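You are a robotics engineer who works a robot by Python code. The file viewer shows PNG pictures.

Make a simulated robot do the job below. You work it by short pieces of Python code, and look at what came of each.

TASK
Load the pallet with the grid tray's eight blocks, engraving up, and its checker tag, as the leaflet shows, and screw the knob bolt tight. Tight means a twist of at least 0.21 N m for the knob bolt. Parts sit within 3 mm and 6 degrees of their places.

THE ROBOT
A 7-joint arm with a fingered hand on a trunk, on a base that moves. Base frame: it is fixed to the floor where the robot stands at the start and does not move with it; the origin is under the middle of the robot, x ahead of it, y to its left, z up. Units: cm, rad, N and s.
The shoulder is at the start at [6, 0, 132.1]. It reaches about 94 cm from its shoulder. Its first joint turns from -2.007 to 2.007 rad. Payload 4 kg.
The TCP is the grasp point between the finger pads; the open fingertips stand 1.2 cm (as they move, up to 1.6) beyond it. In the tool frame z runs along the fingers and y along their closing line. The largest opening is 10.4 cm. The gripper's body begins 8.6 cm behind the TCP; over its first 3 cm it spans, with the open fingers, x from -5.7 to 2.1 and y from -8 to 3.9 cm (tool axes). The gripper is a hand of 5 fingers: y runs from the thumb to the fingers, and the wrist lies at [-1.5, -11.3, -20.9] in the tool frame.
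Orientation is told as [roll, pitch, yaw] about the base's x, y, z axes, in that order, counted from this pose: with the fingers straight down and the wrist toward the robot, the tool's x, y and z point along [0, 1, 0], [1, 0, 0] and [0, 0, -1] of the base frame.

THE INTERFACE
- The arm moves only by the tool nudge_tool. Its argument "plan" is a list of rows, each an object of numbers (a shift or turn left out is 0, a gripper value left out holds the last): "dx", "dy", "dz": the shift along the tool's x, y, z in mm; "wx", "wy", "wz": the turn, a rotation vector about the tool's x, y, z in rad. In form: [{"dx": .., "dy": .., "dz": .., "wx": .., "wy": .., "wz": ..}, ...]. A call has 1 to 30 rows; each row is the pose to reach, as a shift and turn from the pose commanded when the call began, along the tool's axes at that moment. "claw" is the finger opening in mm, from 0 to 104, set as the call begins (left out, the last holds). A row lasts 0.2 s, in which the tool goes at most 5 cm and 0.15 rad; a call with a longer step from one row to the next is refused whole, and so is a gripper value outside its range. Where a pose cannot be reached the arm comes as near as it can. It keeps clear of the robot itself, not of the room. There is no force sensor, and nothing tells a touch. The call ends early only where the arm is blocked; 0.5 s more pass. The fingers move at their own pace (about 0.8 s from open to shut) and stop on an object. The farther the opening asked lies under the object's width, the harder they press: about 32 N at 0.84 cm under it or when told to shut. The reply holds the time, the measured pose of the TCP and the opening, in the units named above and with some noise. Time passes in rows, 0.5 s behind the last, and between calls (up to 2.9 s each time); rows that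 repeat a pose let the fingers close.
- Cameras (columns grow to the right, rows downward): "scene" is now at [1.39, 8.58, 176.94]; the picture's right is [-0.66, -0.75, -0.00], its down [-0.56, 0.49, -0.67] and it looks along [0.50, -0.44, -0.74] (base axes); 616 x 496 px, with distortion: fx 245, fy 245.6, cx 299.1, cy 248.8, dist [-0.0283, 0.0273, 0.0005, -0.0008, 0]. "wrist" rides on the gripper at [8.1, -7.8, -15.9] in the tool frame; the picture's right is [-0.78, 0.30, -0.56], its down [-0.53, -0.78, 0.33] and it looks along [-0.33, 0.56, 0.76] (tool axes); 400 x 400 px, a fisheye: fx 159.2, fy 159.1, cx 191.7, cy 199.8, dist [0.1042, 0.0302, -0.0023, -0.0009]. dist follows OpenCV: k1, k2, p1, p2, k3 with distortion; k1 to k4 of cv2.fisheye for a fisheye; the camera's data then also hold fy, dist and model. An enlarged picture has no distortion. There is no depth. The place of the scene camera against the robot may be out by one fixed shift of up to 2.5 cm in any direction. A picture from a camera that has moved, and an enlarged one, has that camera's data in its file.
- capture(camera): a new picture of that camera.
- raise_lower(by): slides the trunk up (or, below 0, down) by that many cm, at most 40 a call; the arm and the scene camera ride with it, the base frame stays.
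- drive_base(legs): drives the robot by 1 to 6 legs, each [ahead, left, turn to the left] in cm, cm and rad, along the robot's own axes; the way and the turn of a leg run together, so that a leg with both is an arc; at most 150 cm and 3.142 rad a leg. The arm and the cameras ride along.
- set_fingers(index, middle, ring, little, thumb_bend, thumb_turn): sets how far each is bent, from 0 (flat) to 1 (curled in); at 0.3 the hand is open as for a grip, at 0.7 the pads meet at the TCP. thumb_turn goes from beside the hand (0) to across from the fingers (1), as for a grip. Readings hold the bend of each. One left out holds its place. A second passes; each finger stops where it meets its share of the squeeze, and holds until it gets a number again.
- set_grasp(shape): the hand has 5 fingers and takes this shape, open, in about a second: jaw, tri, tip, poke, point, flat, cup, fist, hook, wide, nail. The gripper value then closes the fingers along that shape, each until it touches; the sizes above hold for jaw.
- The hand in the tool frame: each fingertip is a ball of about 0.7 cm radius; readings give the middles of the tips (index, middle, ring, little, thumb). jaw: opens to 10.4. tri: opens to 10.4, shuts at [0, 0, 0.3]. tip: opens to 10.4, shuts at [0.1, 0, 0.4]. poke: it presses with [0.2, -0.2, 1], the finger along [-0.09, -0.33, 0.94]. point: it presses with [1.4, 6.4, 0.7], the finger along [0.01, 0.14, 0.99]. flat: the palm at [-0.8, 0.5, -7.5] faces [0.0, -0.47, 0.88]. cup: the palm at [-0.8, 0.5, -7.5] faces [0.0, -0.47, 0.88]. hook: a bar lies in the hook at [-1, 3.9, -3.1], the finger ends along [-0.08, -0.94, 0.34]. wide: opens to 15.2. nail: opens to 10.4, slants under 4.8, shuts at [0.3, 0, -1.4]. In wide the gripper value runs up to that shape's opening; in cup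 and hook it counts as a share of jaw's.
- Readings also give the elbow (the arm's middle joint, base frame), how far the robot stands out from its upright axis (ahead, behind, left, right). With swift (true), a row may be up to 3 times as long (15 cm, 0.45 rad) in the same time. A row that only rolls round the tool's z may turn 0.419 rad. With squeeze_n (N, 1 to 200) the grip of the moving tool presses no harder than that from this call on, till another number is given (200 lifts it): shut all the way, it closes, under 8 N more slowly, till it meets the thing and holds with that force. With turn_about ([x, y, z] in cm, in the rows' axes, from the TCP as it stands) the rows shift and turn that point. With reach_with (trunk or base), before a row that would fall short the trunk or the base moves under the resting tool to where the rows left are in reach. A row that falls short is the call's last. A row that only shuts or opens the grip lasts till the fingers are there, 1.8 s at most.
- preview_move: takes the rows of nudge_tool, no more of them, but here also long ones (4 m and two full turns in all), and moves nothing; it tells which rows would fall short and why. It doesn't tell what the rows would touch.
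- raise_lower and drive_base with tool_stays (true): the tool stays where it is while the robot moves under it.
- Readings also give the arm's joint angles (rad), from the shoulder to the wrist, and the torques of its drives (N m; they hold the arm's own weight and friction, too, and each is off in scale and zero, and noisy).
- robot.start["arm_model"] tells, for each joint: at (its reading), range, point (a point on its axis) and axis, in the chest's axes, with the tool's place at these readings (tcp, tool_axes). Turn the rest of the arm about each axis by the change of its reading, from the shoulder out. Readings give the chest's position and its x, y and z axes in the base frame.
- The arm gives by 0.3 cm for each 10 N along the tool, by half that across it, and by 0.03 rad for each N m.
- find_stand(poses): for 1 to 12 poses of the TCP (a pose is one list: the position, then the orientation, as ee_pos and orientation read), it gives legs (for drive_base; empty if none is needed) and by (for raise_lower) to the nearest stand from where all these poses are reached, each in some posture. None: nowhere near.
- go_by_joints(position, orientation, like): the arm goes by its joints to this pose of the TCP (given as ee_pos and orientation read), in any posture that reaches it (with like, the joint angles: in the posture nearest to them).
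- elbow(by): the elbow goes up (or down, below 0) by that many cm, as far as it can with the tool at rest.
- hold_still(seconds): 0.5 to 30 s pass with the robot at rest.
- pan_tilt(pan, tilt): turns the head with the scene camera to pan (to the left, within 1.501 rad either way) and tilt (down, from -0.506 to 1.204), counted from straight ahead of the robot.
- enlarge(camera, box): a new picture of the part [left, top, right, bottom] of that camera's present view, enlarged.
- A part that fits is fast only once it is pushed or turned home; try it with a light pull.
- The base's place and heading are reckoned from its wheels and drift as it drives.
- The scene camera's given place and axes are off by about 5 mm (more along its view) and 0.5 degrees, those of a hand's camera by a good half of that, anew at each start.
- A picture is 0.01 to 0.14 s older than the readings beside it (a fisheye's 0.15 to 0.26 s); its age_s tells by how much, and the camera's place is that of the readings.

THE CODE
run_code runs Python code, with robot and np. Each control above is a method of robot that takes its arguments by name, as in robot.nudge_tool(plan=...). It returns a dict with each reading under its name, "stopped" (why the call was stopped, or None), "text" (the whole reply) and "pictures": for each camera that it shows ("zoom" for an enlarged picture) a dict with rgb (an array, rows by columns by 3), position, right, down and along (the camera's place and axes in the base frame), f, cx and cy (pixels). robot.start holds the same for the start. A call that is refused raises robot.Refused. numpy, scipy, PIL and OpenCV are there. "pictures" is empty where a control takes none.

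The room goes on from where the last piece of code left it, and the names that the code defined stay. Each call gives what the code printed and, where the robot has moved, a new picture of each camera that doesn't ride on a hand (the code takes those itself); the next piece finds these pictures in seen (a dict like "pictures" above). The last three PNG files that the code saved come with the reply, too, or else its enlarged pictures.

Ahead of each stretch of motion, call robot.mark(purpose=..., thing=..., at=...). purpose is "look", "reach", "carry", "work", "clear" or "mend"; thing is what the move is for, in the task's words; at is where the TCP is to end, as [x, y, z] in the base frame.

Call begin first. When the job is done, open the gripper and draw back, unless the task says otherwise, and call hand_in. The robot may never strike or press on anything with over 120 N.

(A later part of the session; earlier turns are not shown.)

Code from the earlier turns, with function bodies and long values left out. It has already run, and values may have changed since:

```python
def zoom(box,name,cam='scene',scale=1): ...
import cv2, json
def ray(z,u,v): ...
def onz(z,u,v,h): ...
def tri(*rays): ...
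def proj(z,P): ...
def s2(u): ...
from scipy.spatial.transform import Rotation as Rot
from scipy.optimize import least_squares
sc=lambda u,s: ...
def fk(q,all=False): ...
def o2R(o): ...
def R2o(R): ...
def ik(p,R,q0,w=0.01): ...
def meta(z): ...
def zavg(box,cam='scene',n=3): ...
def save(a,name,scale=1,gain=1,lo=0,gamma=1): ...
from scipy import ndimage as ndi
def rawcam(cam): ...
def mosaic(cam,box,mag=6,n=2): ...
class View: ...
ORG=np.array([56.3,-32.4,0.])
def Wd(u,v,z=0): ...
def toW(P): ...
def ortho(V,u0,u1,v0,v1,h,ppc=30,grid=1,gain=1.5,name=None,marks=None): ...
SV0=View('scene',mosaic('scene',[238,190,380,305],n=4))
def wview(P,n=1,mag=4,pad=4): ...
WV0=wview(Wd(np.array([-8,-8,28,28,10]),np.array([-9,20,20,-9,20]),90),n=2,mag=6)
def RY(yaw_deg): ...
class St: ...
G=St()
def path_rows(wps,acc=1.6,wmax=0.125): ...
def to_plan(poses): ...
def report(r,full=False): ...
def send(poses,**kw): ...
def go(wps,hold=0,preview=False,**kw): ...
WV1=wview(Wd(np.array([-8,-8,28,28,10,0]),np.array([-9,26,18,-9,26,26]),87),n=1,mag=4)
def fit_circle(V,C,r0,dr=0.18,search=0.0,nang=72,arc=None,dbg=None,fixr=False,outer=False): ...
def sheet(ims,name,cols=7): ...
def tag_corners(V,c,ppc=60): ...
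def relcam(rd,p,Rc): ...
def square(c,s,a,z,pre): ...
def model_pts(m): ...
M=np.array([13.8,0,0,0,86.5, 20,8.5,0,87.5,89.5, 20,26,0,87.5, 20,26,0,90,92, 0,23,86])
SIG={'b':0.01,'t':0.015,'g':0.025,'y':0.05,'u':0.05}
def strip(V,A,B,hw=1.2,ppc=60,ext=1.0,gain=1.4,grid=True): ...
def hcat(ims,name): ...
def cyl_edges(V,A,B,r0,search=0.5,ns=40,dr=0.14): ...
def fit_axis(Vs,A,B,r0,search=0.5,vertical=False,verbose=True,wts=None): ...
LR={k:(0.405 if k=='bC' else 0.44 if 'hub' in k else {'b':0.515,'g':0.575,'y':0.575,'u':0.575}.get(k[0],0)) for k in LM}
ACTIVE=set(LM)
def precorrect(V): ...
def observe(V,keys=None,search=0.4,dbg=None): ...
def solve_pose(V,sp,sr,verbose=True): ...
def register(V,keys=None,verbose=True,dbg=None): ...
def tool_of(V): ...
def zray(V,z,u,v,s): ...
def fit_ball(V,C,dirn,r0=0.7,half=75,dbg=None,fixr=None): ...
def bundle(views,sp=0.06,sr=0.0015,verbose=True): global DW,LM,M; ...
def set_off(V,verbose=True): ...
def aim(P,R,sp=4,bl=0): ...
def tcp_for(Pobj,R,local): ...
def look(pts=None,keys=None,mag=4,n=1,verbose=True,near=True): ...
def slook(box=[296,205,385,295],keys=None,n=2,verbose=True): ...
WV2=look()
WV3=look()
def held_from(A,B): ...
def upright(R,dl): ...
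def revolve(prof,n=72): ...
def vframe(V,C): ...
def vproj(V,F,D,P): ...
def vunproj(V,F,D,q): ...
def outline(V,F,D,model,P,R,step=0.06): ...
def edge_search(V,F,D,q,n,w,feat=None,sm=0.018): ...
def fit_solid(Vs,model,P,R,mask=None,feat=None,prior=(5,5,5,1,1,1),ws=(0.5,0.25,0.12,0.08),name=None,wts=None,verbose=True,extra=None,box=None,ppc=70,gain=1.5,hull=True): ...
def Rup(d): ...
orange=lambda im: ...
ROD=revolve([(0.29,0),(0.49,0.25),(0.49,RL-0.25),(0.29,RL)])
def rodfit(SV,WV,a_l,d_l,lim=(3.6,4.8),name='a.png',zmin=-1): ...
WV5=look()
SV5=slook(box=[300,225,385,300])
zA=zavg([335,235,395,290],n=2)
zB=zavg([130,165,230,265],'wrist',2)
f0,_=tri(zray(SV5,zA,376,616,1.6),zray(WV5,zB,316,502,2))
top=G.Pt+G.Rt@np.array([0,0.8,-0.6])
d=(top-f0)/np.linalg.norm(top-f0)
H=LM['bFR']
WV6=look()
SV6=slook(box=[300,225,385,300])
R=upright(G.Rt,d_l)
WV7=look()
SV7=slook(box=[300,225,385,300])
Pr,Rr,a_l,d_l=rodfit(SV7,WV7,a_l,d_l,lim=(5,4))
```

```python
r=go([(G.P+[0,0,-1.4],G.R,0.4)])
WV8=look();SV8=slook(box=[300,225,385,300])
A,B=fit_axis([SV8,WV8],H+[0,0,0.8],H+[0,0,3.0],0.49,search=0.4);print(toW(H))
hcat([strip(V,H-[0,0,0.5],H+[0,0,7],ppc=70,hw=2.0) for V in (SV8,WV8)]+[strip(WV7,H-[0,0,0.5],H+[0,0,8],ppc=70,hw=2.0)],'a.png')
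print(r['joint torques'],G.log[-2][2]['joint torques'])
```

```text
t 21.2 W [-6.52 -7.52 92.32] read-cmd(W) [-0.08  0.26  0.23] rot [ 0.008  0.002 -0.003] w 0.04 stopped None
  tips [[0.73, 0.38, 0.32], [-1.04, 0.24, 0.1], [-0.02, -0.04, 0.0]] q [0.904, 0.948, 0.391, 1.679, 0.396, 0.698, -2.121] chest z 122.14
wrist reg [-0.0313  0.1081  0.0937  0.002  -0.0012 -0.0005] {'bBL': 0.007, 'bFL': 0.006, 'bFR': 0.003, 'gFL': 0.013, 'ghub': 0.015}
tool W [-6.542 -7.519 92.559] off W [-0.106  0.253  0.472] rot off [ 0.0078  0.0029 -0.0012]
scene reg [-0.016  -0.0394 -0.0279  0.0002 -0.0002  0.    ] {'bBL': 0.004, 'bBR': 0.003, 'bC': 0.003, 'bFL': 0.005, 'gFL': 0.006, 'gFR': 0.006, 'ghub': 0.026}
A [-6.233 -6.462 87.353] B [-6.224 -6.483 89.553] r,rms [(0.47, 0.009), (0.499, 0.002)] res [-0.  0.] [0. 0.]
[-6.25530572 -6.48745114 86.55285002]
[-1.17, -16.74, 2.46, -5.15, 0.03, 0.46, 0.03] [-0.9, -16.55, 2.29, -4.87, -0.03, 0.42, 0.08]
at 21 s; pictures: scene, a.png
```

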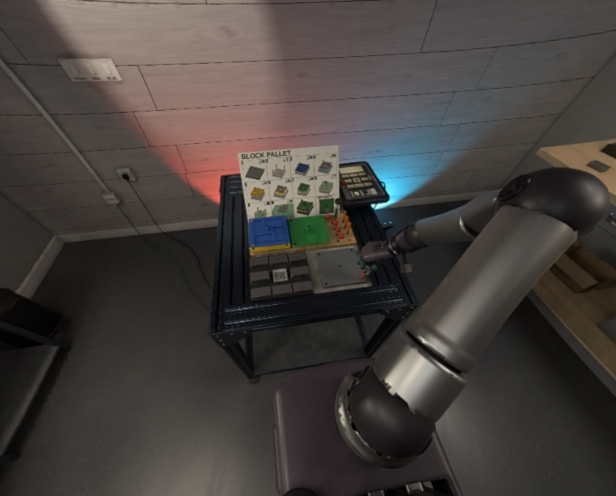

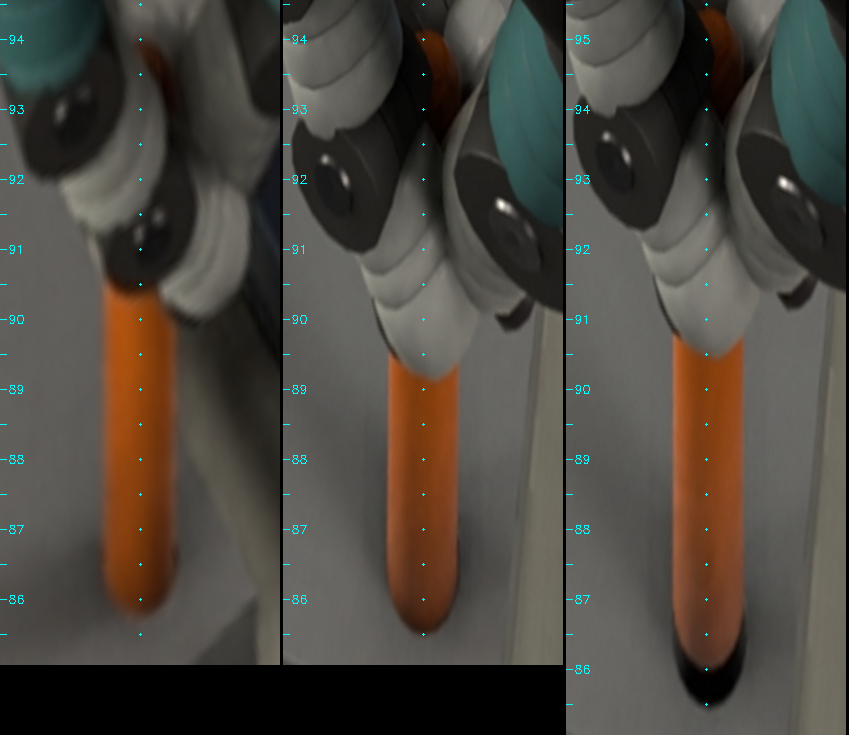

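```python
robot.mark(purpose='work',thing='first rod',at=(G.Pt-[0,0,0.3]).round(1).tolist())
r=go([(G.P+[0,0,-0.5],G.R,0.25)])
WV9=look()
hcat([strip(V,H-[0,0,0.5],H+[0,0,7],ppc=70,hw=2.0) for V in (WV9,WV8)],'a.png')
print(r['joint torques'],toW(WV9.p0)-toW(WV8.p0))
```

```text
t 21.9 W [-6.5  -7.56 91.98] read-cmd(W) [-0.06  0.21  0.39] rot [ 0.008  0.002 -0.003] w 0.04 stopped None
  tips [[0.81, 0.36, 0.26], [-0.99, 0.22, 0.04], [-0.02, -0.04, 0.0]] q [0.902, 0.96, 0.389, 1.676, 0.394, 0.693, -2.122] chest z 122.15
wrist reg [ 0.075  -0.0178  0.0392 -0.0017 -0.0009 -0.0011] {'bBL': 0.003, 'bFL': 0.011, 'bFR': 0.01, 'gFL': 0.012, 'ghub': 0.03}
tool W [-6.509 -7.482 92.153] off W [-0.072  0.29   0.566] rot off [ 0.0065  0.0032 -0.0009]
[-1.2, -16.07, 2.08, -5.82, 0.0, -0.01, 0.0] [-0.09944281  0.15036997 -0.35      ]
at 22 s; pictures: scene, a.png
```

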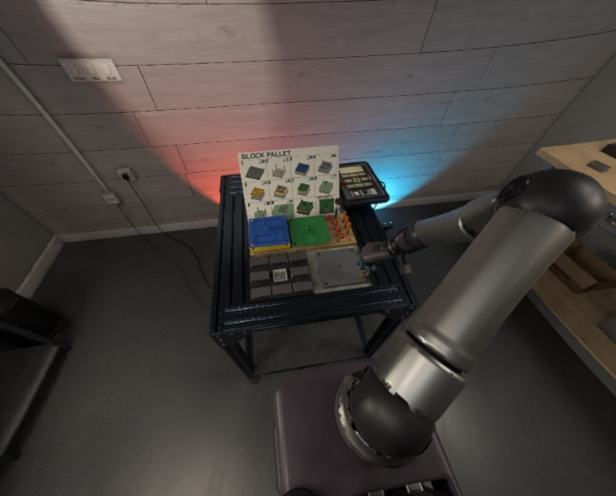

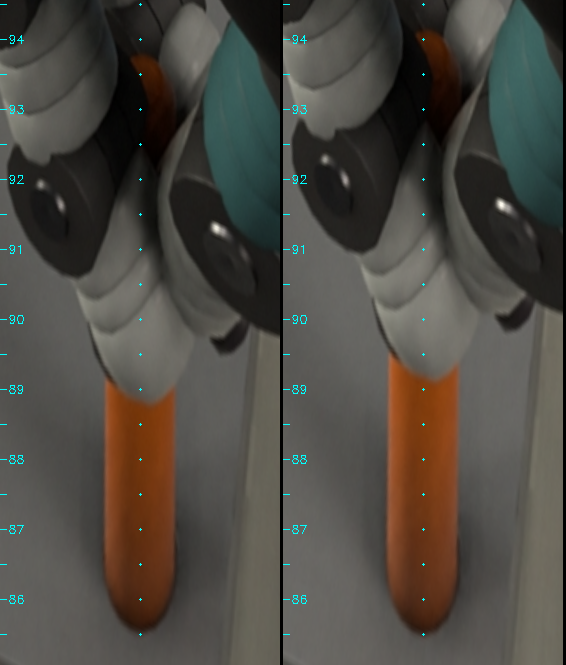

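```python
r=go([(G.P+[0,0,-0.4],G.R,0.25)])
WV10=look()
hcat([strip(V,H-[0,0,0.5],H+[0,0,7],ppc=70,hw=2.0) for V in (WV10,WV9)],'a.png')
print(r['joint torques'],toW(WV10.p0)-toW(WV9.p0))
```

```text
t 22.6 W [-6.57 -7.57 91.79] read-cmd(W) [-0.13  0.2   0.6 ] rot [ 0.007  0.    -0.001] w 0.11 stopped None
  tips [[0.81, 0.36, 0.26], [-0.99, 0.22, 0.04], [-0.02, -0.04, 0.0]] q [0.906, 0.965, 0.391, 1.672, 0.394, 0.691, -2.126] chest z 122.19
wrist reg [ 0.0147  0.0343  0.0145  0.0008  0.0007 -0.0012] {'bBL': 0.003, 'bFL': 0.003, 'gFL': 0.011, 'ghub': 0.022}
tool W [-6.536 -7.536 91.928] off W [-0.099  0.237  0.74 ] rot off [0.0091 0.0014 0.0001]
[-0.51, -13.47, 1.53, -4.22, -0.31, -0.43, -0.06] [ 0.02668208 -0.14794616 -0.22      ]
at 23 s; pictures: scene, a.png
```

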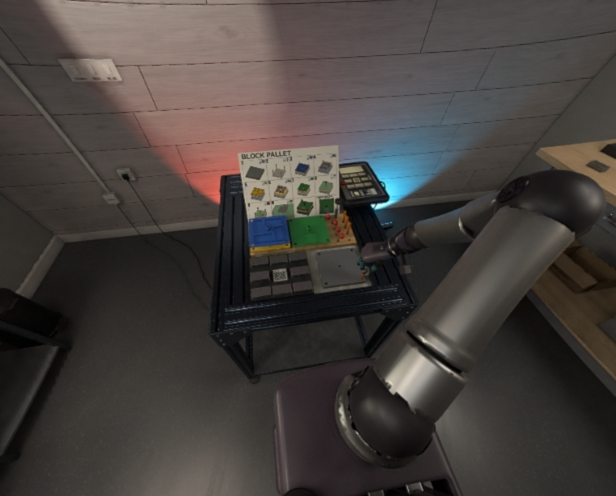

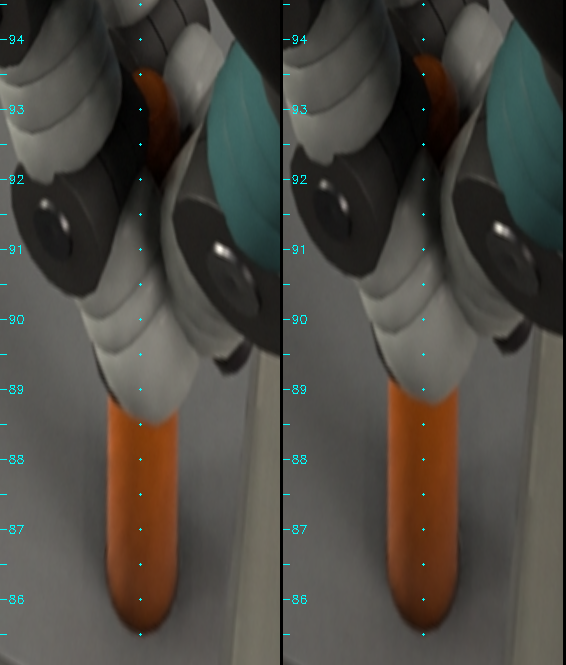

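```python
def box_model(a,b,h,ch=0.0):
    if ch==0: xy=[(i*a/2,j*b/2) for i in(-1,1) for j in(-1,1)]
    else: xy=[(i*(a/2-c1),j*(b/2-c2)) for i in(-1,1) for j in(-1,1) for c1,c2 in((ch,0),(0,ch))]
    return np.array([(x,y,z) for x,y in xy for z in(0,-h)])
def face(V,A,B,z0,z1,ppc=80,gain=1.8):
    A=np.array(A,float);B=np.array(B,float);L=np.linalg.norm(B-A);zs=np.arange(z1,z0,-1/ppc);ss=np.arange(0,L,1/ppc)/L
    P=A+ss[None,:,None]*(B-A)+0*zs[:,None,None];P[...,2]=zs[:,None];im,_=V.sample(P);prof=im.mean((1,2))
    im=np.clip(im*gain,0,255).astype(np.uint8).copy()
    for zz in np.arange(np.ceil(z0*2)/2,z1,0.5): y=int((z1-zz)*ppc);cv2.line(im,(0,y),(10,y),(0,255,255));cv2.putText(im,'%g'%zz,(12,y+4),0,0.4,(0,255,255))
    g=np.abs(ndi.gaussian_filter1d(prof,1.5,order=1));pk=[i for i in range(1,len(g)-1) if g[i]>g[i-1] and g[i]>=g[i+1] and g[i]>0.25*g.max()]
    print('edges z',zs[pk].round(2));return im
hcat([face(V,Wd(M[1]-8.0,2,0),Wd(M[1]-8.0,-2,0),84,87.3) for V in (SV0,WV0,SV8)],'a.png')
SV10=slook(box=[300,225,385,300])
hcat([strip(V,H-[0,0,0.5],H+[0,0,8],ppc=70,hw=2.0) for V in (SV10,SV8,SV7)],'b.png')
```

```text
edges z [86.47 84.92 84.4 ]
edges z [86.49 84.89]
edges z [86.49 84.92]
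scene reg [-0.0034 -0.051  -0.0285  0.0004 -0.0002  0.0001] {'bBL': 0.002, 'bBR': 0.005, 'bC': 0.003, 'bFL': 0.005, 'gFL': 0.009, 'gFR': 0.003, 'ghub': 0.021}
at 23 s; pictures: a.png, b.png
```

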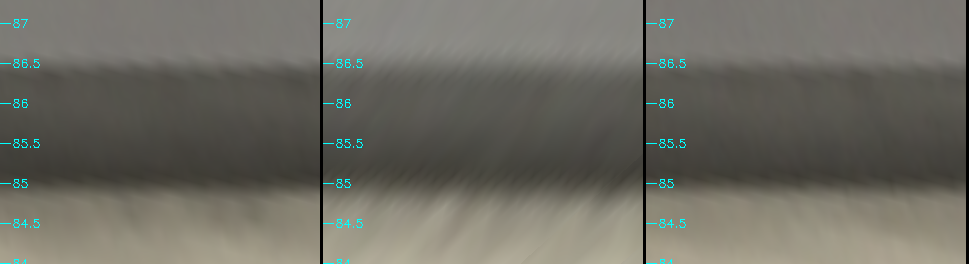

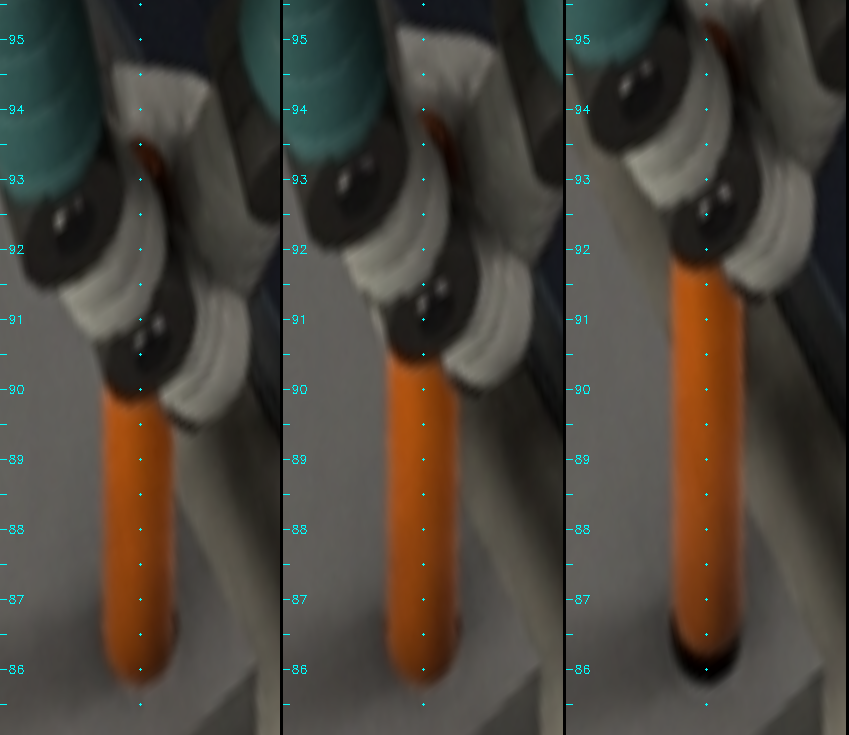

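```python
G.off=Wd(-0.08,0.2,0.25)-Wd(0,0,0);G.roff=Rot.from_rotvec([0.005,0.001,-0.002]).as_matrix()
robot.mark(purpose='clear',thing='first rod',at=Wd(-1,-7.4,98).round(1).tolist())
P1=G.P+[0,0,0.35];R1=G.R
P0_,R0s=G.P,G.R;G.P=P1;poses=[(P1,R1)]*3+path_rows([(P1+[0,0,4.5],R1,2.5,2),aim(Wd(0,-7.4,98.5),RY(60),3)]);G.P=P0_
r=send(poses,claw=22)
robot.mark(purpose='reach',thing='second rod',at=Wd(16.5,-7.3,92).round(1).tolist())
r=robot.set_grasp(shape='tip');print(r['fingertips'],r['bend'],r['width'])
SV11=slook(box=[300,215,385,300])
Pr,Rr=fit_solid([SV11],ROD,np.r_[H[:2],84.95],Rup([0,0,1]),mask=lambda m,j:m[:,2]>2.2,feat=orange,prior=(0.01,0.01,1,0.01,0.01,0.001),name='a.png')
save(SV11.T[0]['rgb'],'b.png',1.6,gain=1.6)
```

```text
t 24.9 W [-0.21 -7.38 98.47] read-cmd(W) [-0.29  0.22  0.22] rot [-0.001  0.005  0.001] w 2.34 stopped None
  tips [[0.89, 1.78, 0.35], [-0.92, 1.87, 0.41], [0.03, -1.93, 0.32]] q [0.841, 0.915, 0.407, 1.501, 0.429, 0.855, -1.929] chest z 122.15
[[-0.01, 5.81, 0.33], [-0.96, -0.42, -4.31], [-2.49, -0.63, -5.58], [-3.67, -0.77, -6.18], [-0.04, -5.93, 0.2]] [0.31, 0.91, 0.95, 0.96, 0.33, 0.97] 9.32
scene reg [-0.0005 -0.0076 -0.0013 -0.0001  0.      0.0001] {'gBR': 0.004, 'gFL': 0.004, 'gFR': 0.001, 'ghub': 0.008}
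fit W [-6.585 -6.57  85.693] up [-0.016   0.0682  0.9975] yaw 0.03 med res [0.02] inl [0.69]
at 26 s; pictures: scene, a.png, b.png
```

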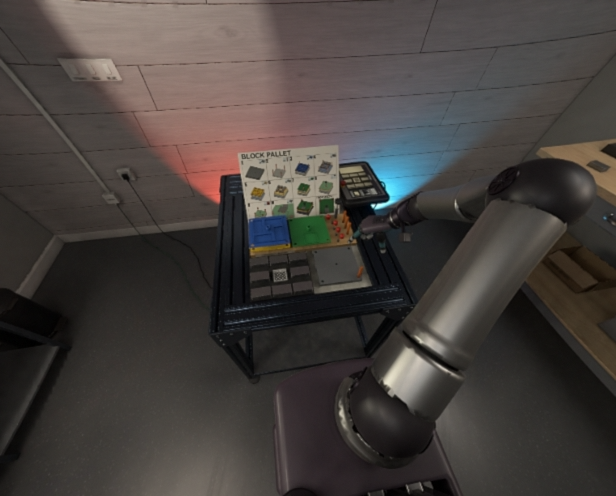

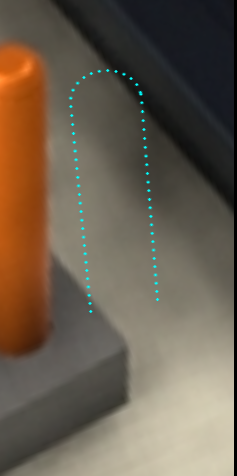

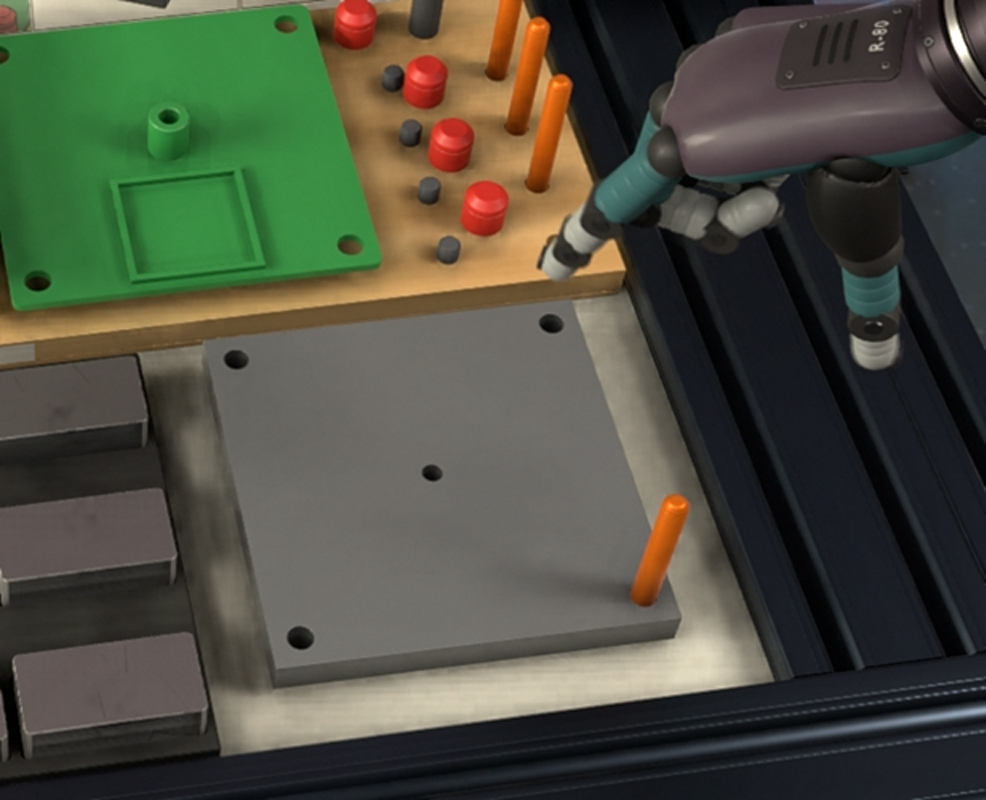

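```python
for k in list(ACTIVE):
    if k[0]=='b': ACTIVE.discard(k)
ortho(SV11,-10,14,-12,14,M[4],ppc=36,grid=2,name='a.png');
WV11=look(pts=[LM[k] for k in LM if k[0] in 'bgt'])
```

```text
wrist reg [ 0.0555 -0.0442 -0.002  -0.0013 -0.0013 -0.0005] {'gFL': 0.01, 'ghub': 0.005, 'tag': 0.005, 'uFR': 0.006, 'yFL': 0.032, 'yFR': 0.014}
tool W [-0.154 -7.43  98.502] off W [-0.234  0.17   0.252] rot off [-0.0014  0.0042 -0.0005]
at 28 s; pictures: a.png
```

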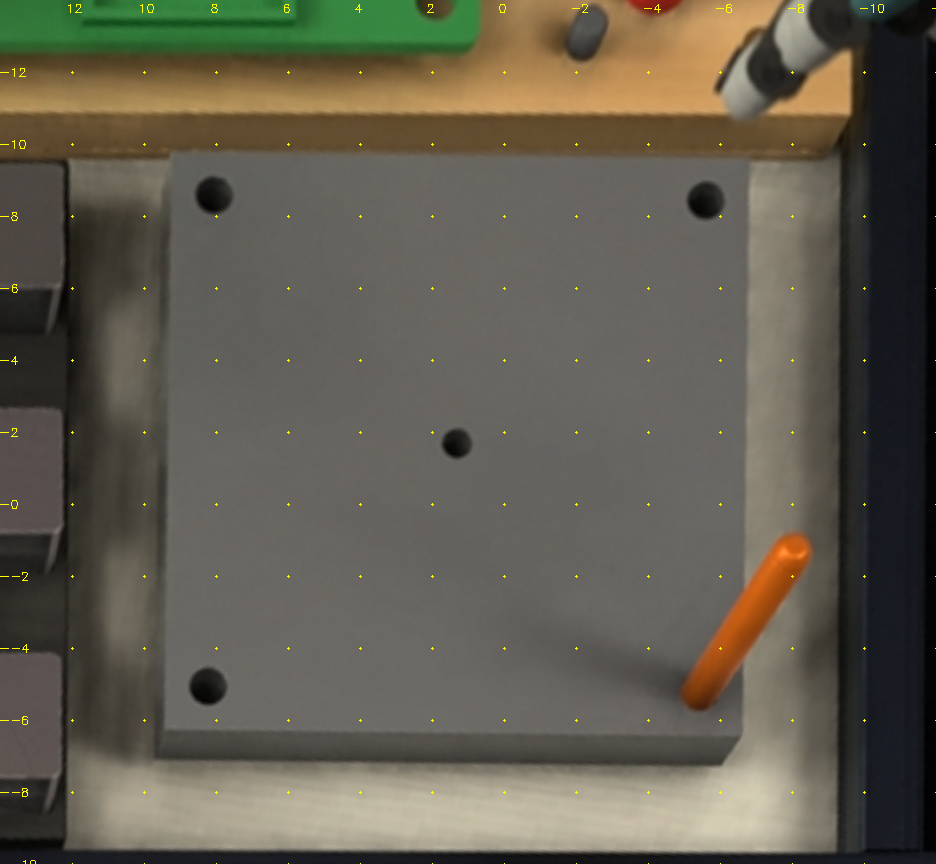

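```python
def fit_plate(Vs,c,a,z,keys=('FL','FR','BR','BL','C'),r0=0.515,rc=0.405,search=0.4,fitz=False,verbose=True,dbg=None):
    def pts(x):
        L=square(x[:2],M[0],x[2],x[3],'');L['C']=Wd(x[0],x[1],x[3]);return L
    x0=np.r_[c,a,z];L=pts(x0);ob=[]
    for V in Vs:
        for k in keys:
            rr=rc if k=='C' else r0
            if not V.sample(L[k]+np.array([[1,1,0],[-1,1,0],[1,-1,0],[-1,-1,0]])*0.8)[1].all(): continue
            o=fit_circle(V,L[k],rr,search=search,dbg=dbg)
            if o is not None and o[3]>0.6 and abs(o[1]-rr)<0.04: ob.append((V,k,(o[0]-V.p)/np.linalg.norm(o[0]-V.p)))
    f=lambda x:np.concatenate([np.cross(pts(x)[k]-V.p,d) for V,k,d in ob]+[(x-x0)*[1e-3,1e-3,1e-2,1e-3 if fitz else 10]])
    s=least_squares(f,x0,loss='soft_l1',f_scale=0.02)
    if verbose: print('plate',s.x.round(3),[(V.cam[0],k,round(float(np.linalg.norm(np.cross(pts(s.x)[k]-V.p,d))),3)) for V,k,d in ob])
    return s.x
def set_base(x):
    M[1:4]=x[:3];LM.update({k:v for k,v in model_pts(M).items() if k[0]=='b'})
x=fit_plate([SV11,WV11],(1.7,1.35),0.012,M[4],keys=('FL','BR','BL','C'));set_base(x)
ACTIVE|={'bFL','bBR','bBL','bC'}
H=LM['bFR']
Pr,Rr=fit_solid([SV11,WV11],ROD,np.r_[H[:2],84.95],Rup([0,0,1]),mask=lambda m,j:m[:,2]>2.2,feat=orange,prior=(1,1,1,0.1,0.1,0.001),name='a.png');print(toW(H))
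def tri_circle(Vs,P,r0,search=0.3,dr=0.12,dbg=None):
    for it in range(2):
        rays=[];rs=[]
        for V in Vs:
            if not V.sample(P+np.array([[1,1,0],[-1,1,0],[1,-1,0],[-1,-1,0]])*0.8)[1].all(): continue
            o=fit_circle(V,P,r0,search=search,dr=dr,dbg=dbg if it else None)
            if o is not None and o[3]>0.55: rays.append((V.p,(o[0]-V.p)/np.linalg.norm(o[0]-V.p)));rs.append(round(o[1],3))
        if len(rays)<2: print('too few');return P
        P,e=tri(*rays);search=0.12
    print(toW(P).round(3),'r',np.array(rs),'res',np.round(e,3));return P
dbg=[]
for i,u in enumerate((12.95,16.45,19.95,23.45)):
    LM['p%d'%i]=tri_circle([SV0,WV1,WV2,WV3,SV11,WV11] if i<2 else [SV0,WV1,WV11],Wd(u,-2.3,87.3),0.36,dbg=dbg)
LM['h0']=tri_circle([SV11,WV11,SV8],Wd(13.0,-7.29,86.3),0.55,dbg=dbg)
sheet(dbg,'b.png')
```

```text
plate [ 1.671  1.302 -0.012 86.553] [('s', 'FL', 0.009), ('s', 'BR', 0.018), ('s', 'BL', 0.011), ('s', 'C', 0.005), ('w', 'FL', 0.005), ('w', 'BR', 0.016), ('w', 'BL', 0.002), ('w', 'C', 0.009)]
fit W [-5.23  -5.427 85.084] up [-0.0015 -0.002   1.    ] yaw 0.00 med res [0.006, 0.009] inl [0.98, 1.0]
[-5.23345982 -5.43800617 86.55285002]
[13.076 -2.283 87.009] r [0.443 0.431 0.416 0.412 0.445 0.444] res [0.003 0.003 0.021 0.022 0.009 0.032]
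[16.594 -2.313 87.053] r [0.441 0.416 0.414 0.408 0.435 0.336] res [0.027 0.018 0.026 0.018 0.028 0.109]
[20.363 -2.406 86.879] r [0.426 0.408 0.399] res [0.081 0.127 0.186]
[23.234 -2.211 87.397] r [0.424 0.351 0.327] res [0.032 0.095 0.093]
too few
at 28 s; pictures: a.png, b.png
```

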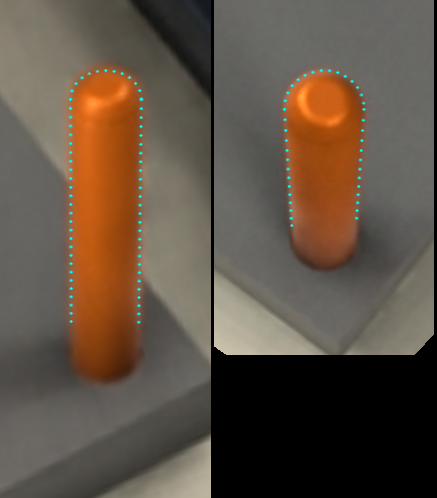

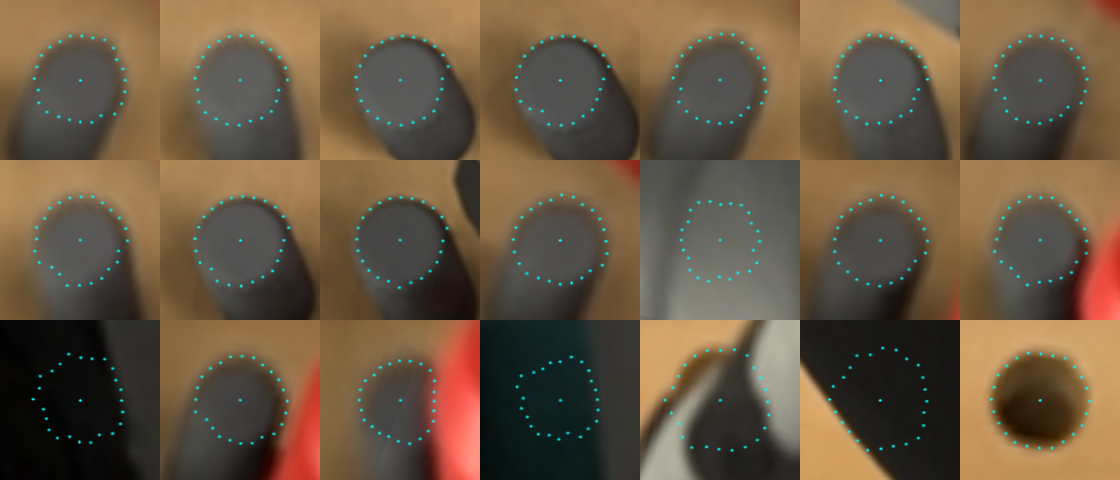

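```python
_fc=fit_circle
def fit_circle(V,C,r0,**kw):
    o=_fc(V,C,r0,**kw)
    if o is None: return None
    a=np.linspace(0,2*np.pi,36,endpoint=False);D=np.c_[np.cos(a),np.sin(a),0*a]
    con=np.linalg.norm(V.sample(o[0]+D*(o[1]+0.09))[0]-V.sample(o[0]+D*(o[1]-0.09))[0],axis=1)
    return o if np.median(con)>12 else None
LM['p1']=tri_circle([SV0,WV1,WV2,WV3,SV11],LM['p1'],0.42);LM['p0']=tri_circle([SV0,WV1,WV2,WV3,SV11],LM['p0'],0.42)
for k in('p2','p3','h0'): LM.pop(k)
LR.update(p0=0.425,p1=0.425);SIG.update(p=0.03,h=0.02,r=0.02);ACTIVE|={'p0','p1'}
RODS=[None]+[fit_axis([SV0,WV0],Wd(u,-7.3,88),Wd(u,-7.3,92),0.49,search=0.4) for u in (16.5,20.0,23.5)]
R=RY(55);Pg=tcp_for(np.r_[RODS[1][1][:2],92.0],R,[0.0,-0.03,0])
G.off=Wd(-0.05,0.17,0.22)-Wd(0,0,0);G.roff=Rot.from_rotvec([0.003,0.003,-0.002]).as_matrix()
robot.mark(purpose='reach',thing='second rod',at=Pg.round(1).tolist())
r=go([aim(Pg+[0,0,6.0],R,4,3),aim(Pg+[0,0,2.6],R,2)],claw=22)
WV12=look();SV12=slook()
A,B=fit_axis([SV12,WV12,WV0],*RODS[1],0.49,search=0.3)
print('rod in tool',G.Rt.T@(np.r_[B[:2],G.Pt[2]-0.3]-G.Pt))
save(WV12.T[-1]['rgb'],'a.png',2,gain=1.4);save(SV12.T[0]['rgb'],'b.png',1.6,gain=1.6)
```

```text
[16.559 -2.293 87.059] r [0.456 0.417 0.425 0.408 0.434] res [0.019 0.014 0.023 0.019 0.011]
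[13.07  -2.287 86.988] r [0.448 0.441 0.453 0.454 0.484] res [0.013 0.011 0.004 0.002 0.029]
A [16.562 -7.289 88.   ] B [16.523 -7.288 92.   ] r,rms [(0.493, 0.009), (0.49, 0.015)] res [0. 0.] [ 0. -0.]
A [20.081 -7.311 88.   ] B [20.043 -7.31  92.   ] r,rms [(0.49, 0.009), (0.491, 0.017)] res [ 0. -0.] [-0.  0.]
A [23.546 -7.304 88.   ] B [23.553 -7.327 92.   ] r,rms [(0.49, 0.01), (0.506, 0.011)] res [ 0. -0.] [ 0. -0.]
t 30.3 W [16.62 -7.31 94.61] read-cmd(W) [0.03 0.13 0.23] rot [ 0.001  0.002 -0.003] w 2.24 stopped None
  tips [[0.04, 1.75, 0.47], [-0.88, -0.42, -4.76], [0.02, -1.92, 0.27]] q [0.55, 1.302, 0.321, 0.771, 0.391, 1.021, -1.637] chest z 122.03
wrist reg [ 0.0611  0.0104  0.1597  0.0015 -0.     -0.0007] {'bBL': 0.009, 'bBR': 0.002, 'bC': 0.0, 'bFL': 0.006, 'gBL': 0.001, 'gBR': 0.011, 'gFL': 0.011, 'gFR': 0.02, 'ghub': 0.016, 'p0': 0.011, 'p1': 0.004, 'uBR': 0.002, 'yBR': 0.01, 'yFR': 0.014}
tool W [16.559 -7.258 94.664] off W [-0.031  0.175  0.284] rot off [ 0.0011  0.0028 -0.0024]
scene reg [ 0.004  -0.0728 -0.0187  0.0003 -0.      0.0002] {'bBL': 0.002, 'bBR': 0.004, 'bC': 0.002, 'bFL': 0.005, 'gBR': 0.005, 'gFL': 0.008, 'gFR': 0.012, 'ghub': 0.011}
A [16.544 -7.316 88.   ] B [16.496 -7.31  92.   ] r,rms [(0.49, 0.008), (0.494, 0.002), (0.485, 0.017)] res [ 0.003 -0.007  0.005] [ 0.006 -0.015  0.01 ]
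rod in tool [ 0.02217109 -0.07792326  0.30005139]
at 30 s; pictures: scene, a.png, b.png
```

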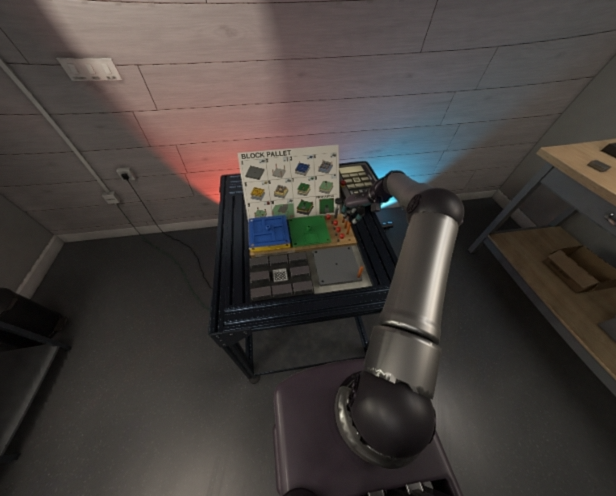

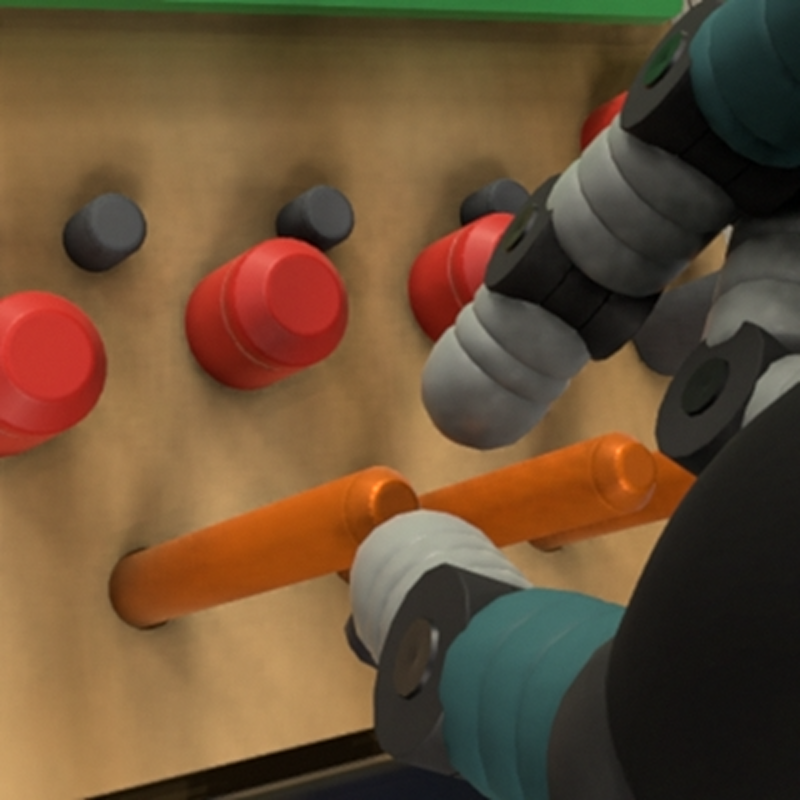

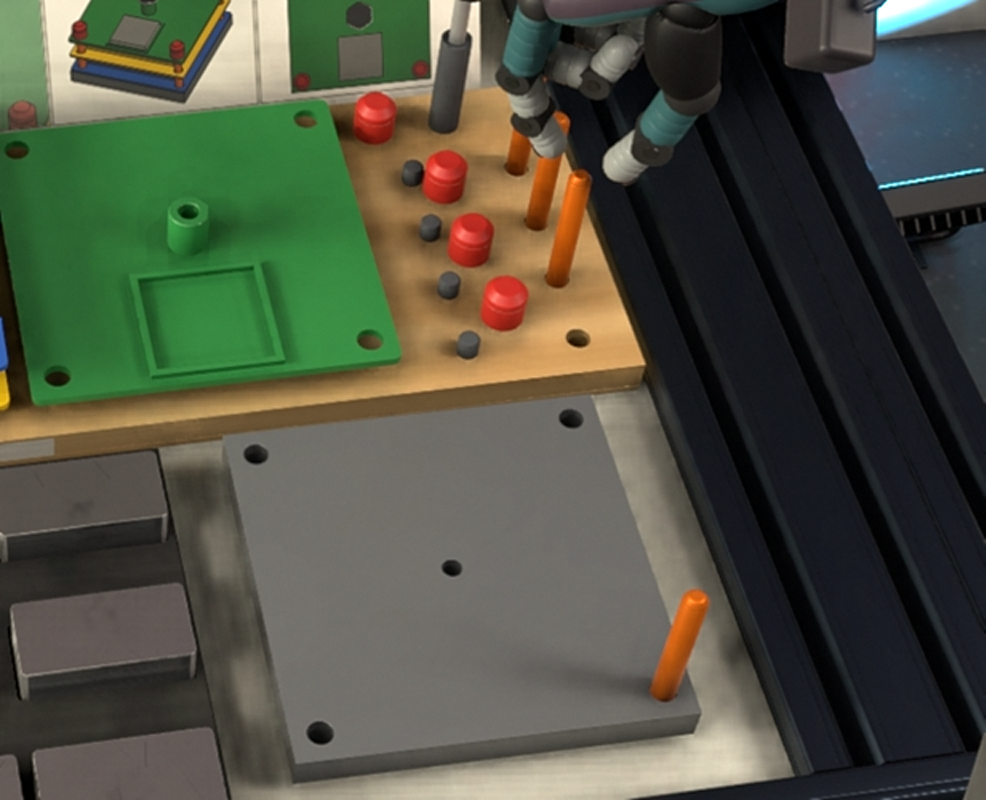

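```python
r=go([(G.P+[0,0,-2.66],G.R,1.2)])
r=send([(G.P,G.R)],claw=0,squeeze_n=12)
WV13=look();SV13=slook()
A,B=fit_axis([SV13,WV13],np.r_[A[:2],87],np.r_[A[:2],90.2],0.49,search=0.45)
d=(B-A)/np.linalg.norm(B-A);print('tilt',toW(ORG+d).round(4))
Pm=A+d*(G.Pt[2]-0.3-A[2])/d[2];print('rod at tips in tool',(G.Rt.T@(Pm-G.Pt)).round(3),G.last['bend'])
save(WV13.T[-1]['rgb'],'a.png',2,gain=1.4)
```

```text
t 31.5 W [16.48 -7.15 91.9 ] read-cmd(W) [-0.11  0.29  0.18] rot [ 0.001  0.002 -0.003] w 2.14 stopped None
  tips [[0.01, 1.77, 0.41], [-0.88, -0.42, -4.76], [0.02, -1.92, 0.27]] q [0.55, 1.349, 0.325, 0.759, 0.389, 0.993, -1.662] chest z 122.03
t 33.2 W [16.47 -7.14 91.89] read-cmd(W) [-0.12  0.3   0.17] rot [ 0.001  0.002 -0.003] w 0.31 stopped None
  tips [[0.12, 0.62, 0.45], [-0.89, -0.23, -5.38], [-0.01, -1.07, 0.3]] q [0.552, 1.349, 0.325, 0.759, 0.389, 0.991, -1.662] chest z 122.03
wrist reg [ 0.0225  0.0047 -0.0423 -0.0012 -0.0008 -0.0003] {'bBL': 0.009, 'bBR': 0.003, 'bC': 0.002, 'gBL': 0.003, 'gBR': 0.019, 'gFL': 0.005, 'gFR': 0.022, 'ghub': 0.014, 'p0': 0.027, 'p1': 0.005, 'uBR': 0.009, 'uFR': 0.034, 'yBR': 0.021, 'yFR': 0.021}
tool W [16.446 -7.197 91.88 ] off W [-0.144  0.236  0.16 ] rot off [ 0.0002  0.0013 -0.0028]
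scene reg [ 0.0039 -0.0655 -0.0249  0.0003 -0.0001  0.0002] {'bBL': 0.005, 'bBR': 0.007, 'bC': 0.003, 'bFL': 0.004, 'gBR': 0.008, 'gFL': 0.01, 'gFR': 0.015, 'ghub': 0.014}
A [16.56  -7.383 87.   ] B [16.569 -7.411 90.2  ] r,rms [(0.482, 0.008), (0.492, 0.002)] res [-0. -0.] [ 0. -0.]
tilt [ 0.0028 -0.0087  1.    ]
rod at tips in tool [-0.232 -0.112  0.301] [0.69, 0.97, 0.99, 1.0, 0.67, 1.0]
at 33 s; pictures: scene, a.png
```

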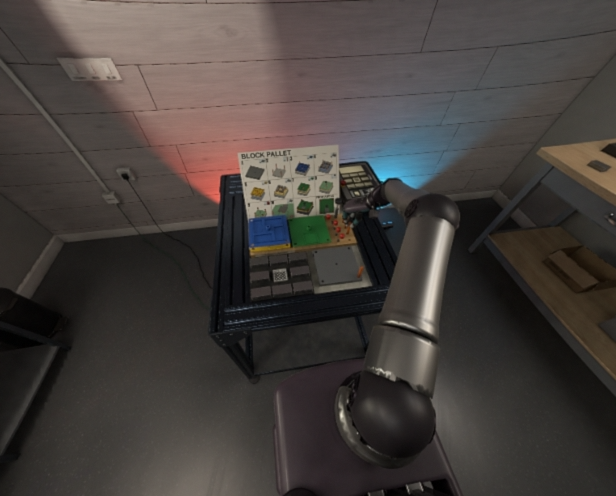

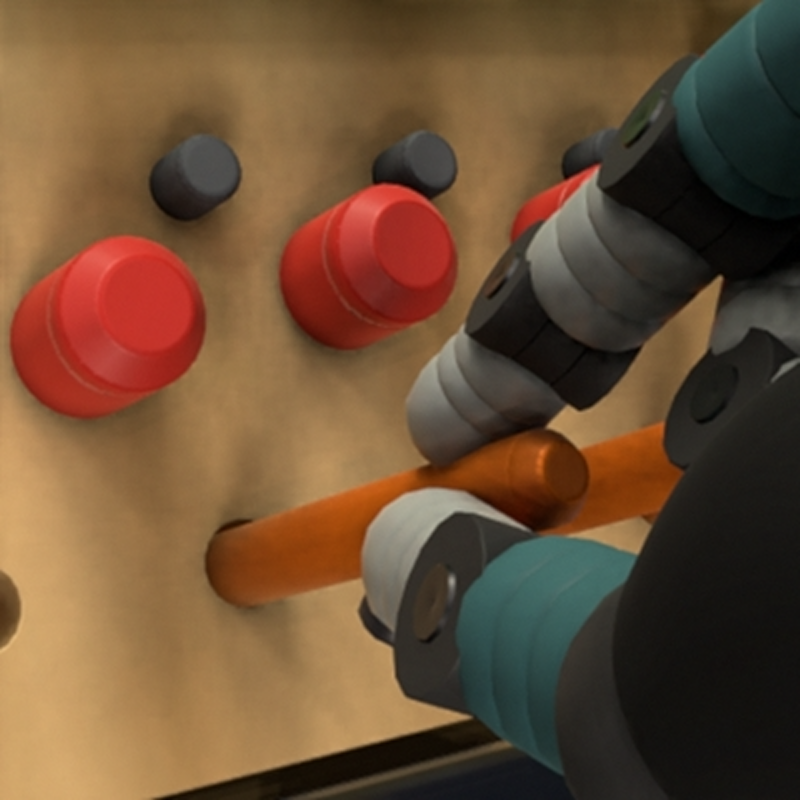

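```python
robot.mark(purpose='mend',thing='second rod',at=np.r_[RODS[1][1][:2],91.9].round(1).tolist())
rod2=Wd(16.53,-7.31,G.Pt[2]-0.3);e=G.Rt.T@(rod2-G.Pt);print(e)
dP=G.Rt@np.array([e[0]-0.03,e[1]+0.05,0]);
r=send([(G.P,G.R),(G.P+dP*0.6,G.R),(G.P+dP,G.R)],claw=18)
WV14=look();SV14=slook()
A,B=fit_axis([SV14,WV14],Wd(16.53,-7.31,87),Wd(16.53,-7.31,90.2),0.49,search=0.45)
d=(B-A)/np.linalg.norm(B-A);Pm=A+d*(G.Pt[2]-0.3-A[2])/d[2];print('rod at tips in tool',(G.Rt.T@(Pm-G.Pt)).round(3))
save(WV14.T[-1]['rgb'],'a.png',2,gain=1.4)
```

```text
[-0.13258516 -0.04381634  0.30045166]
t 34.8 W [16.51 -7.25 91.84] read-cmd(W) [-0.21  0.27  0.12] rot [ 0.001  0.002 -0.003] w 1.9 stopped None
  tips [[0.02, 1.67, 0.44], [-0.91, -0.34, -4.7], [0.02, -1.63, 0.25]] q [0.548, 1.356, 0.325, 0.747, 0.387, 0.998, -1.658] chest z 122.03
wrist reg [ 0.0864  0.0473 -0.1095 -0.0009 -0.0016 -0.0001] {'bBL': 0.01, 'bBR': 0.005, 'bC': 0.001, 'gBL': 0.005, 'gBR': 0.014, 'gFL': 0.008, 'gFR': 0.016, 'ghub': 0.013, 'p0': 0.01, 'p1': 0.003, 'uFR': 0.025, 'yBR': 0.025, 'yFR': 0.012}
tool W [16.574 -7.218 91.918] off W [-0.153  0.304  0.198] rot off [-0.0009  0.0009 -0.0033]
scene reg [-0.0085 -0.0651 -0.0222  0.0004 -0.0002  0.0003] {'bBL': 0.006, 'bBR': 0.006, 'bC': 0.004, 'bFL': 0.007, 'gBR': 0.008, 'gFL': 0.009, 'gFR': 0.013, 'ghub': 0.013, 'p1': 0.025}
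A [16.545 -7.342 87.   ] B [16.528 -7.337 90.2  ] r,rms [(0.484, 0.008), (0.491, 0.003)] res [-0.  0.] [-0. -0.]
rod at tips in tool [-0.023 -0.126  0.3  ]
at 35 s; pictures: scene, a.png
```

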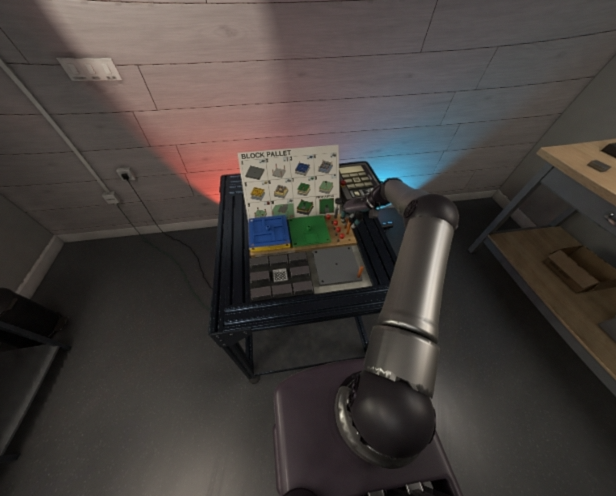

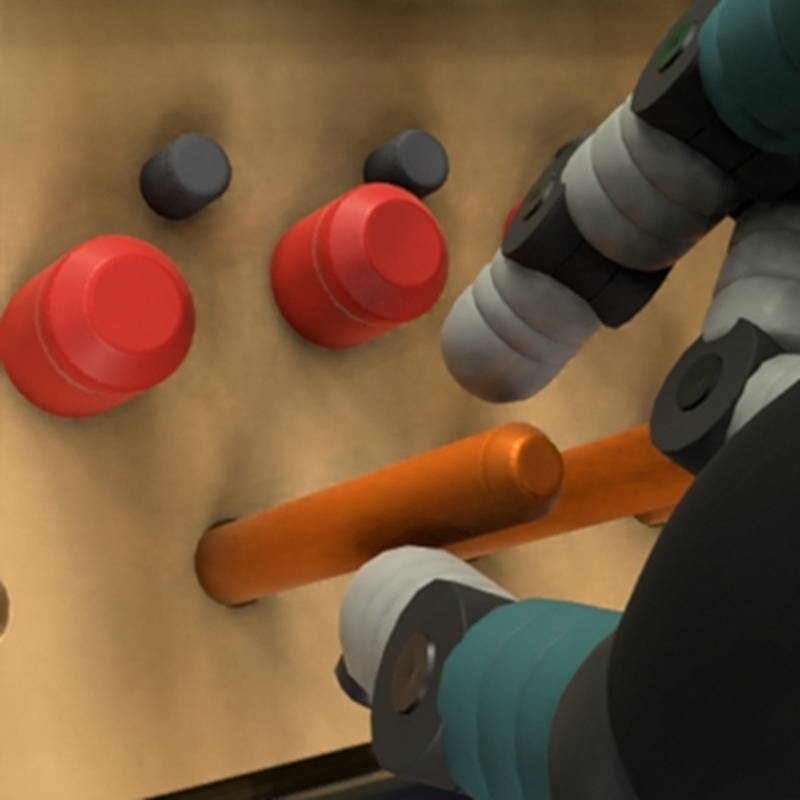

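```python
robot.mark(purpose='reach',thing='second rod',at=G.Pt.round(1).tolist())
r=send([(G.P,G.R)],claw=0,squeeze_n=5)
WV15=look();SV15=slook()
A,B=fit_axis([SV15,WV15],Wd(16.53,-7.31,87),Wd(16.53,-7.31,90.2),0.49,search=0.45)
d=(B-A)/np.linalg.norm(B-A);print('tilt',toW(ORG+d).round(4));Pm=A+d*(G.Pt[2]-0.3-A[2])/d[2];print('rod at tips in tool',(G.Rt.T@(Pm-G.Pt)).round(3),G.last['bend'])
save(WV15.T[-1]['rgb'],'a.png',2,gain=1.4)
```

```text
t 36.3 W [16.53 -7.28 91.87] read-cmd(W) [-0.2   0.24  0.15] rot [ 0.001  0.002 -0.003] w 0.25 stopped None
  tips [[0.15, 1.0, 0.51], [-0.83, -0.24, -5.23], [-0.02, -1.11, 0.32]] q [0.548, 1.358, 0.325, 0.744, 0.387, 0.998, -1.658] chest z 122.03
wrist reg [ 0.1153  0.0163 -0.1885 -0.001  -0.001   0.0002] {'bBL': 0.008, 'bBR': 0.004, 'bC': 0.001, 'gBL': 0.004, 'gBR': 0.015, 'gFL': 0.01, 'gFR': 0.021, 'ghub': 0.017, 'p0': 0.043, 'p1': 0.004, 'uBR': 0.009, 'uFR': 0.031, 'yBR': 0.017, 'yFR': 0.01}
tool W [16.623 -7.275 91.855] off W [-0.103  0.246  0.135] rot off [-0.0008  0.0012 -0.0031]
scene reg [-0.0005 -0.0679 -0.0164  0.0004 -0.0001  0.0002] {'bBL': 0.006, 'bBR': 0.005, 'bC': 0.003, 'bFL': 0.007, 'gBR': 0.01, 'gFL': 0.009, 'gFR': 0.015, 'ghub': 0.013}
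A [16.58  -7.356 87.   ] B [16.613 -7.334 90.2  ] r,rms [(0.485, 0.007), (0.495, 0.003)] res [-0. -0.] [-0. -0.]
tilt [0.0103 0.0068 0.9999]
rod at tips in tool [-0.03  -0.038  0.3  ] [0.67, 0.97, 0.99, 1.0, 0.68, 1.0]
at 36 s; pictures: scene, a.png
```

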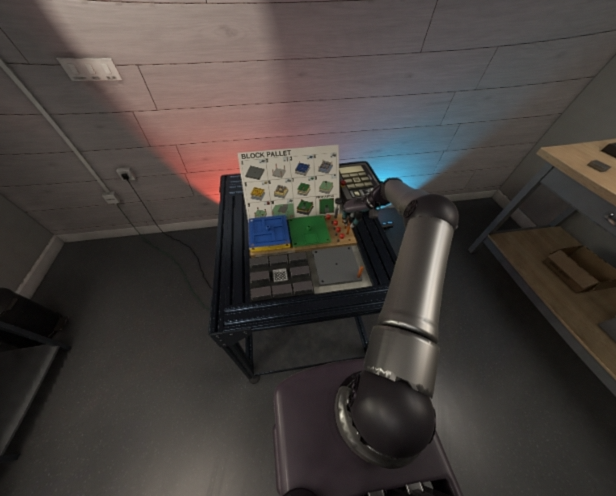

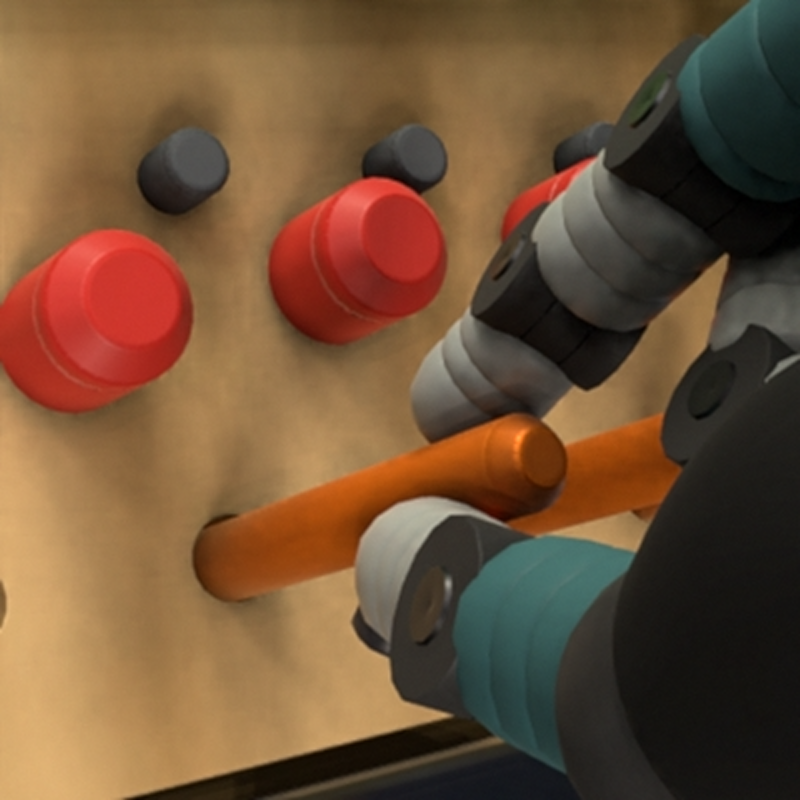

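```python
a_l,d_l=held_from(A+d*(84.95-A[2])/d[2],B)
R=upright(RY(60),d_l);H=LM['bFL'];Ph=tcp_for(H+[0,0,0.7],R,a_l)
robot.mark(purpose='carry',thing='second rod',at=(Ph-[0,0,2.2]).round(1).tolist())
r=go([(G.P+[0,0,1.6],G.R,1.2,0),(G.P+[0,0,5.5],G.R,2.5,2.0),aim(Ph+[0,0,2.5],R,4,1.8),aim(Ph,R,1.2)])
WV16=look();SV16=slook(box=[285,215,385,300])
Pr,Rr,a_l,d_l=rodfit(SV16,WV16,a_l,d_l,lim=(4.5,4.5));print('foot - hole',(toW(Pr)-toW(H)).round(3))
```

```text
t 39.7 W [-4.81  8.31 94.15] read-cmd(W) [0.17 0.31 0.13] rot [ 0.    -0.    -0.003] w 0.42 stopped None
  tips [[0.08, 0.78, 0.4], [-0.76, -0.32, -5.59], [-0.05, -1.19, 0.27]] q [0.78, 0.899, 0.579, 1.913, 0.583, 0.391, -2.005] chest z 122.08
wrist reg [ 0.0127  0.0886  0.0073  0.0013 -0.001   0.0004] {'bBR': 0.002, 'bC': 0.001, 'bFL': 0.001, 'gFR': 0.019}
tool W [-5.028  8.39  94.259] off W [-0.052  0.384  0.235] rot off [ 0.0021 -0.0006 -0.0018]
scene reg [-0.0211 -0.0008  0.0067 -0.0003 -0.      0.0003] {'bFL': 0.002, 'gBL': 0.002, 'gBR': 0.014, 'gFL': 0.005, 'ghub': 0.012, 'p0': 0.009, 'p1': 0.028}
fit W [-5.158  7.943 87.064] up [0.0179 0.051  0.9985] yaw -0.03 med res [0.006, 0.008] inl [1.0, 1.0]
 in hand [-0.055 -0.551  7.189] [ 0.002  0.067 -0.998] at tips [-0.04 -0.09  0.3 ]
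foot - hole [-0.089 -0.263  0.512]
at 40 s; pictures: scene, a.png
```

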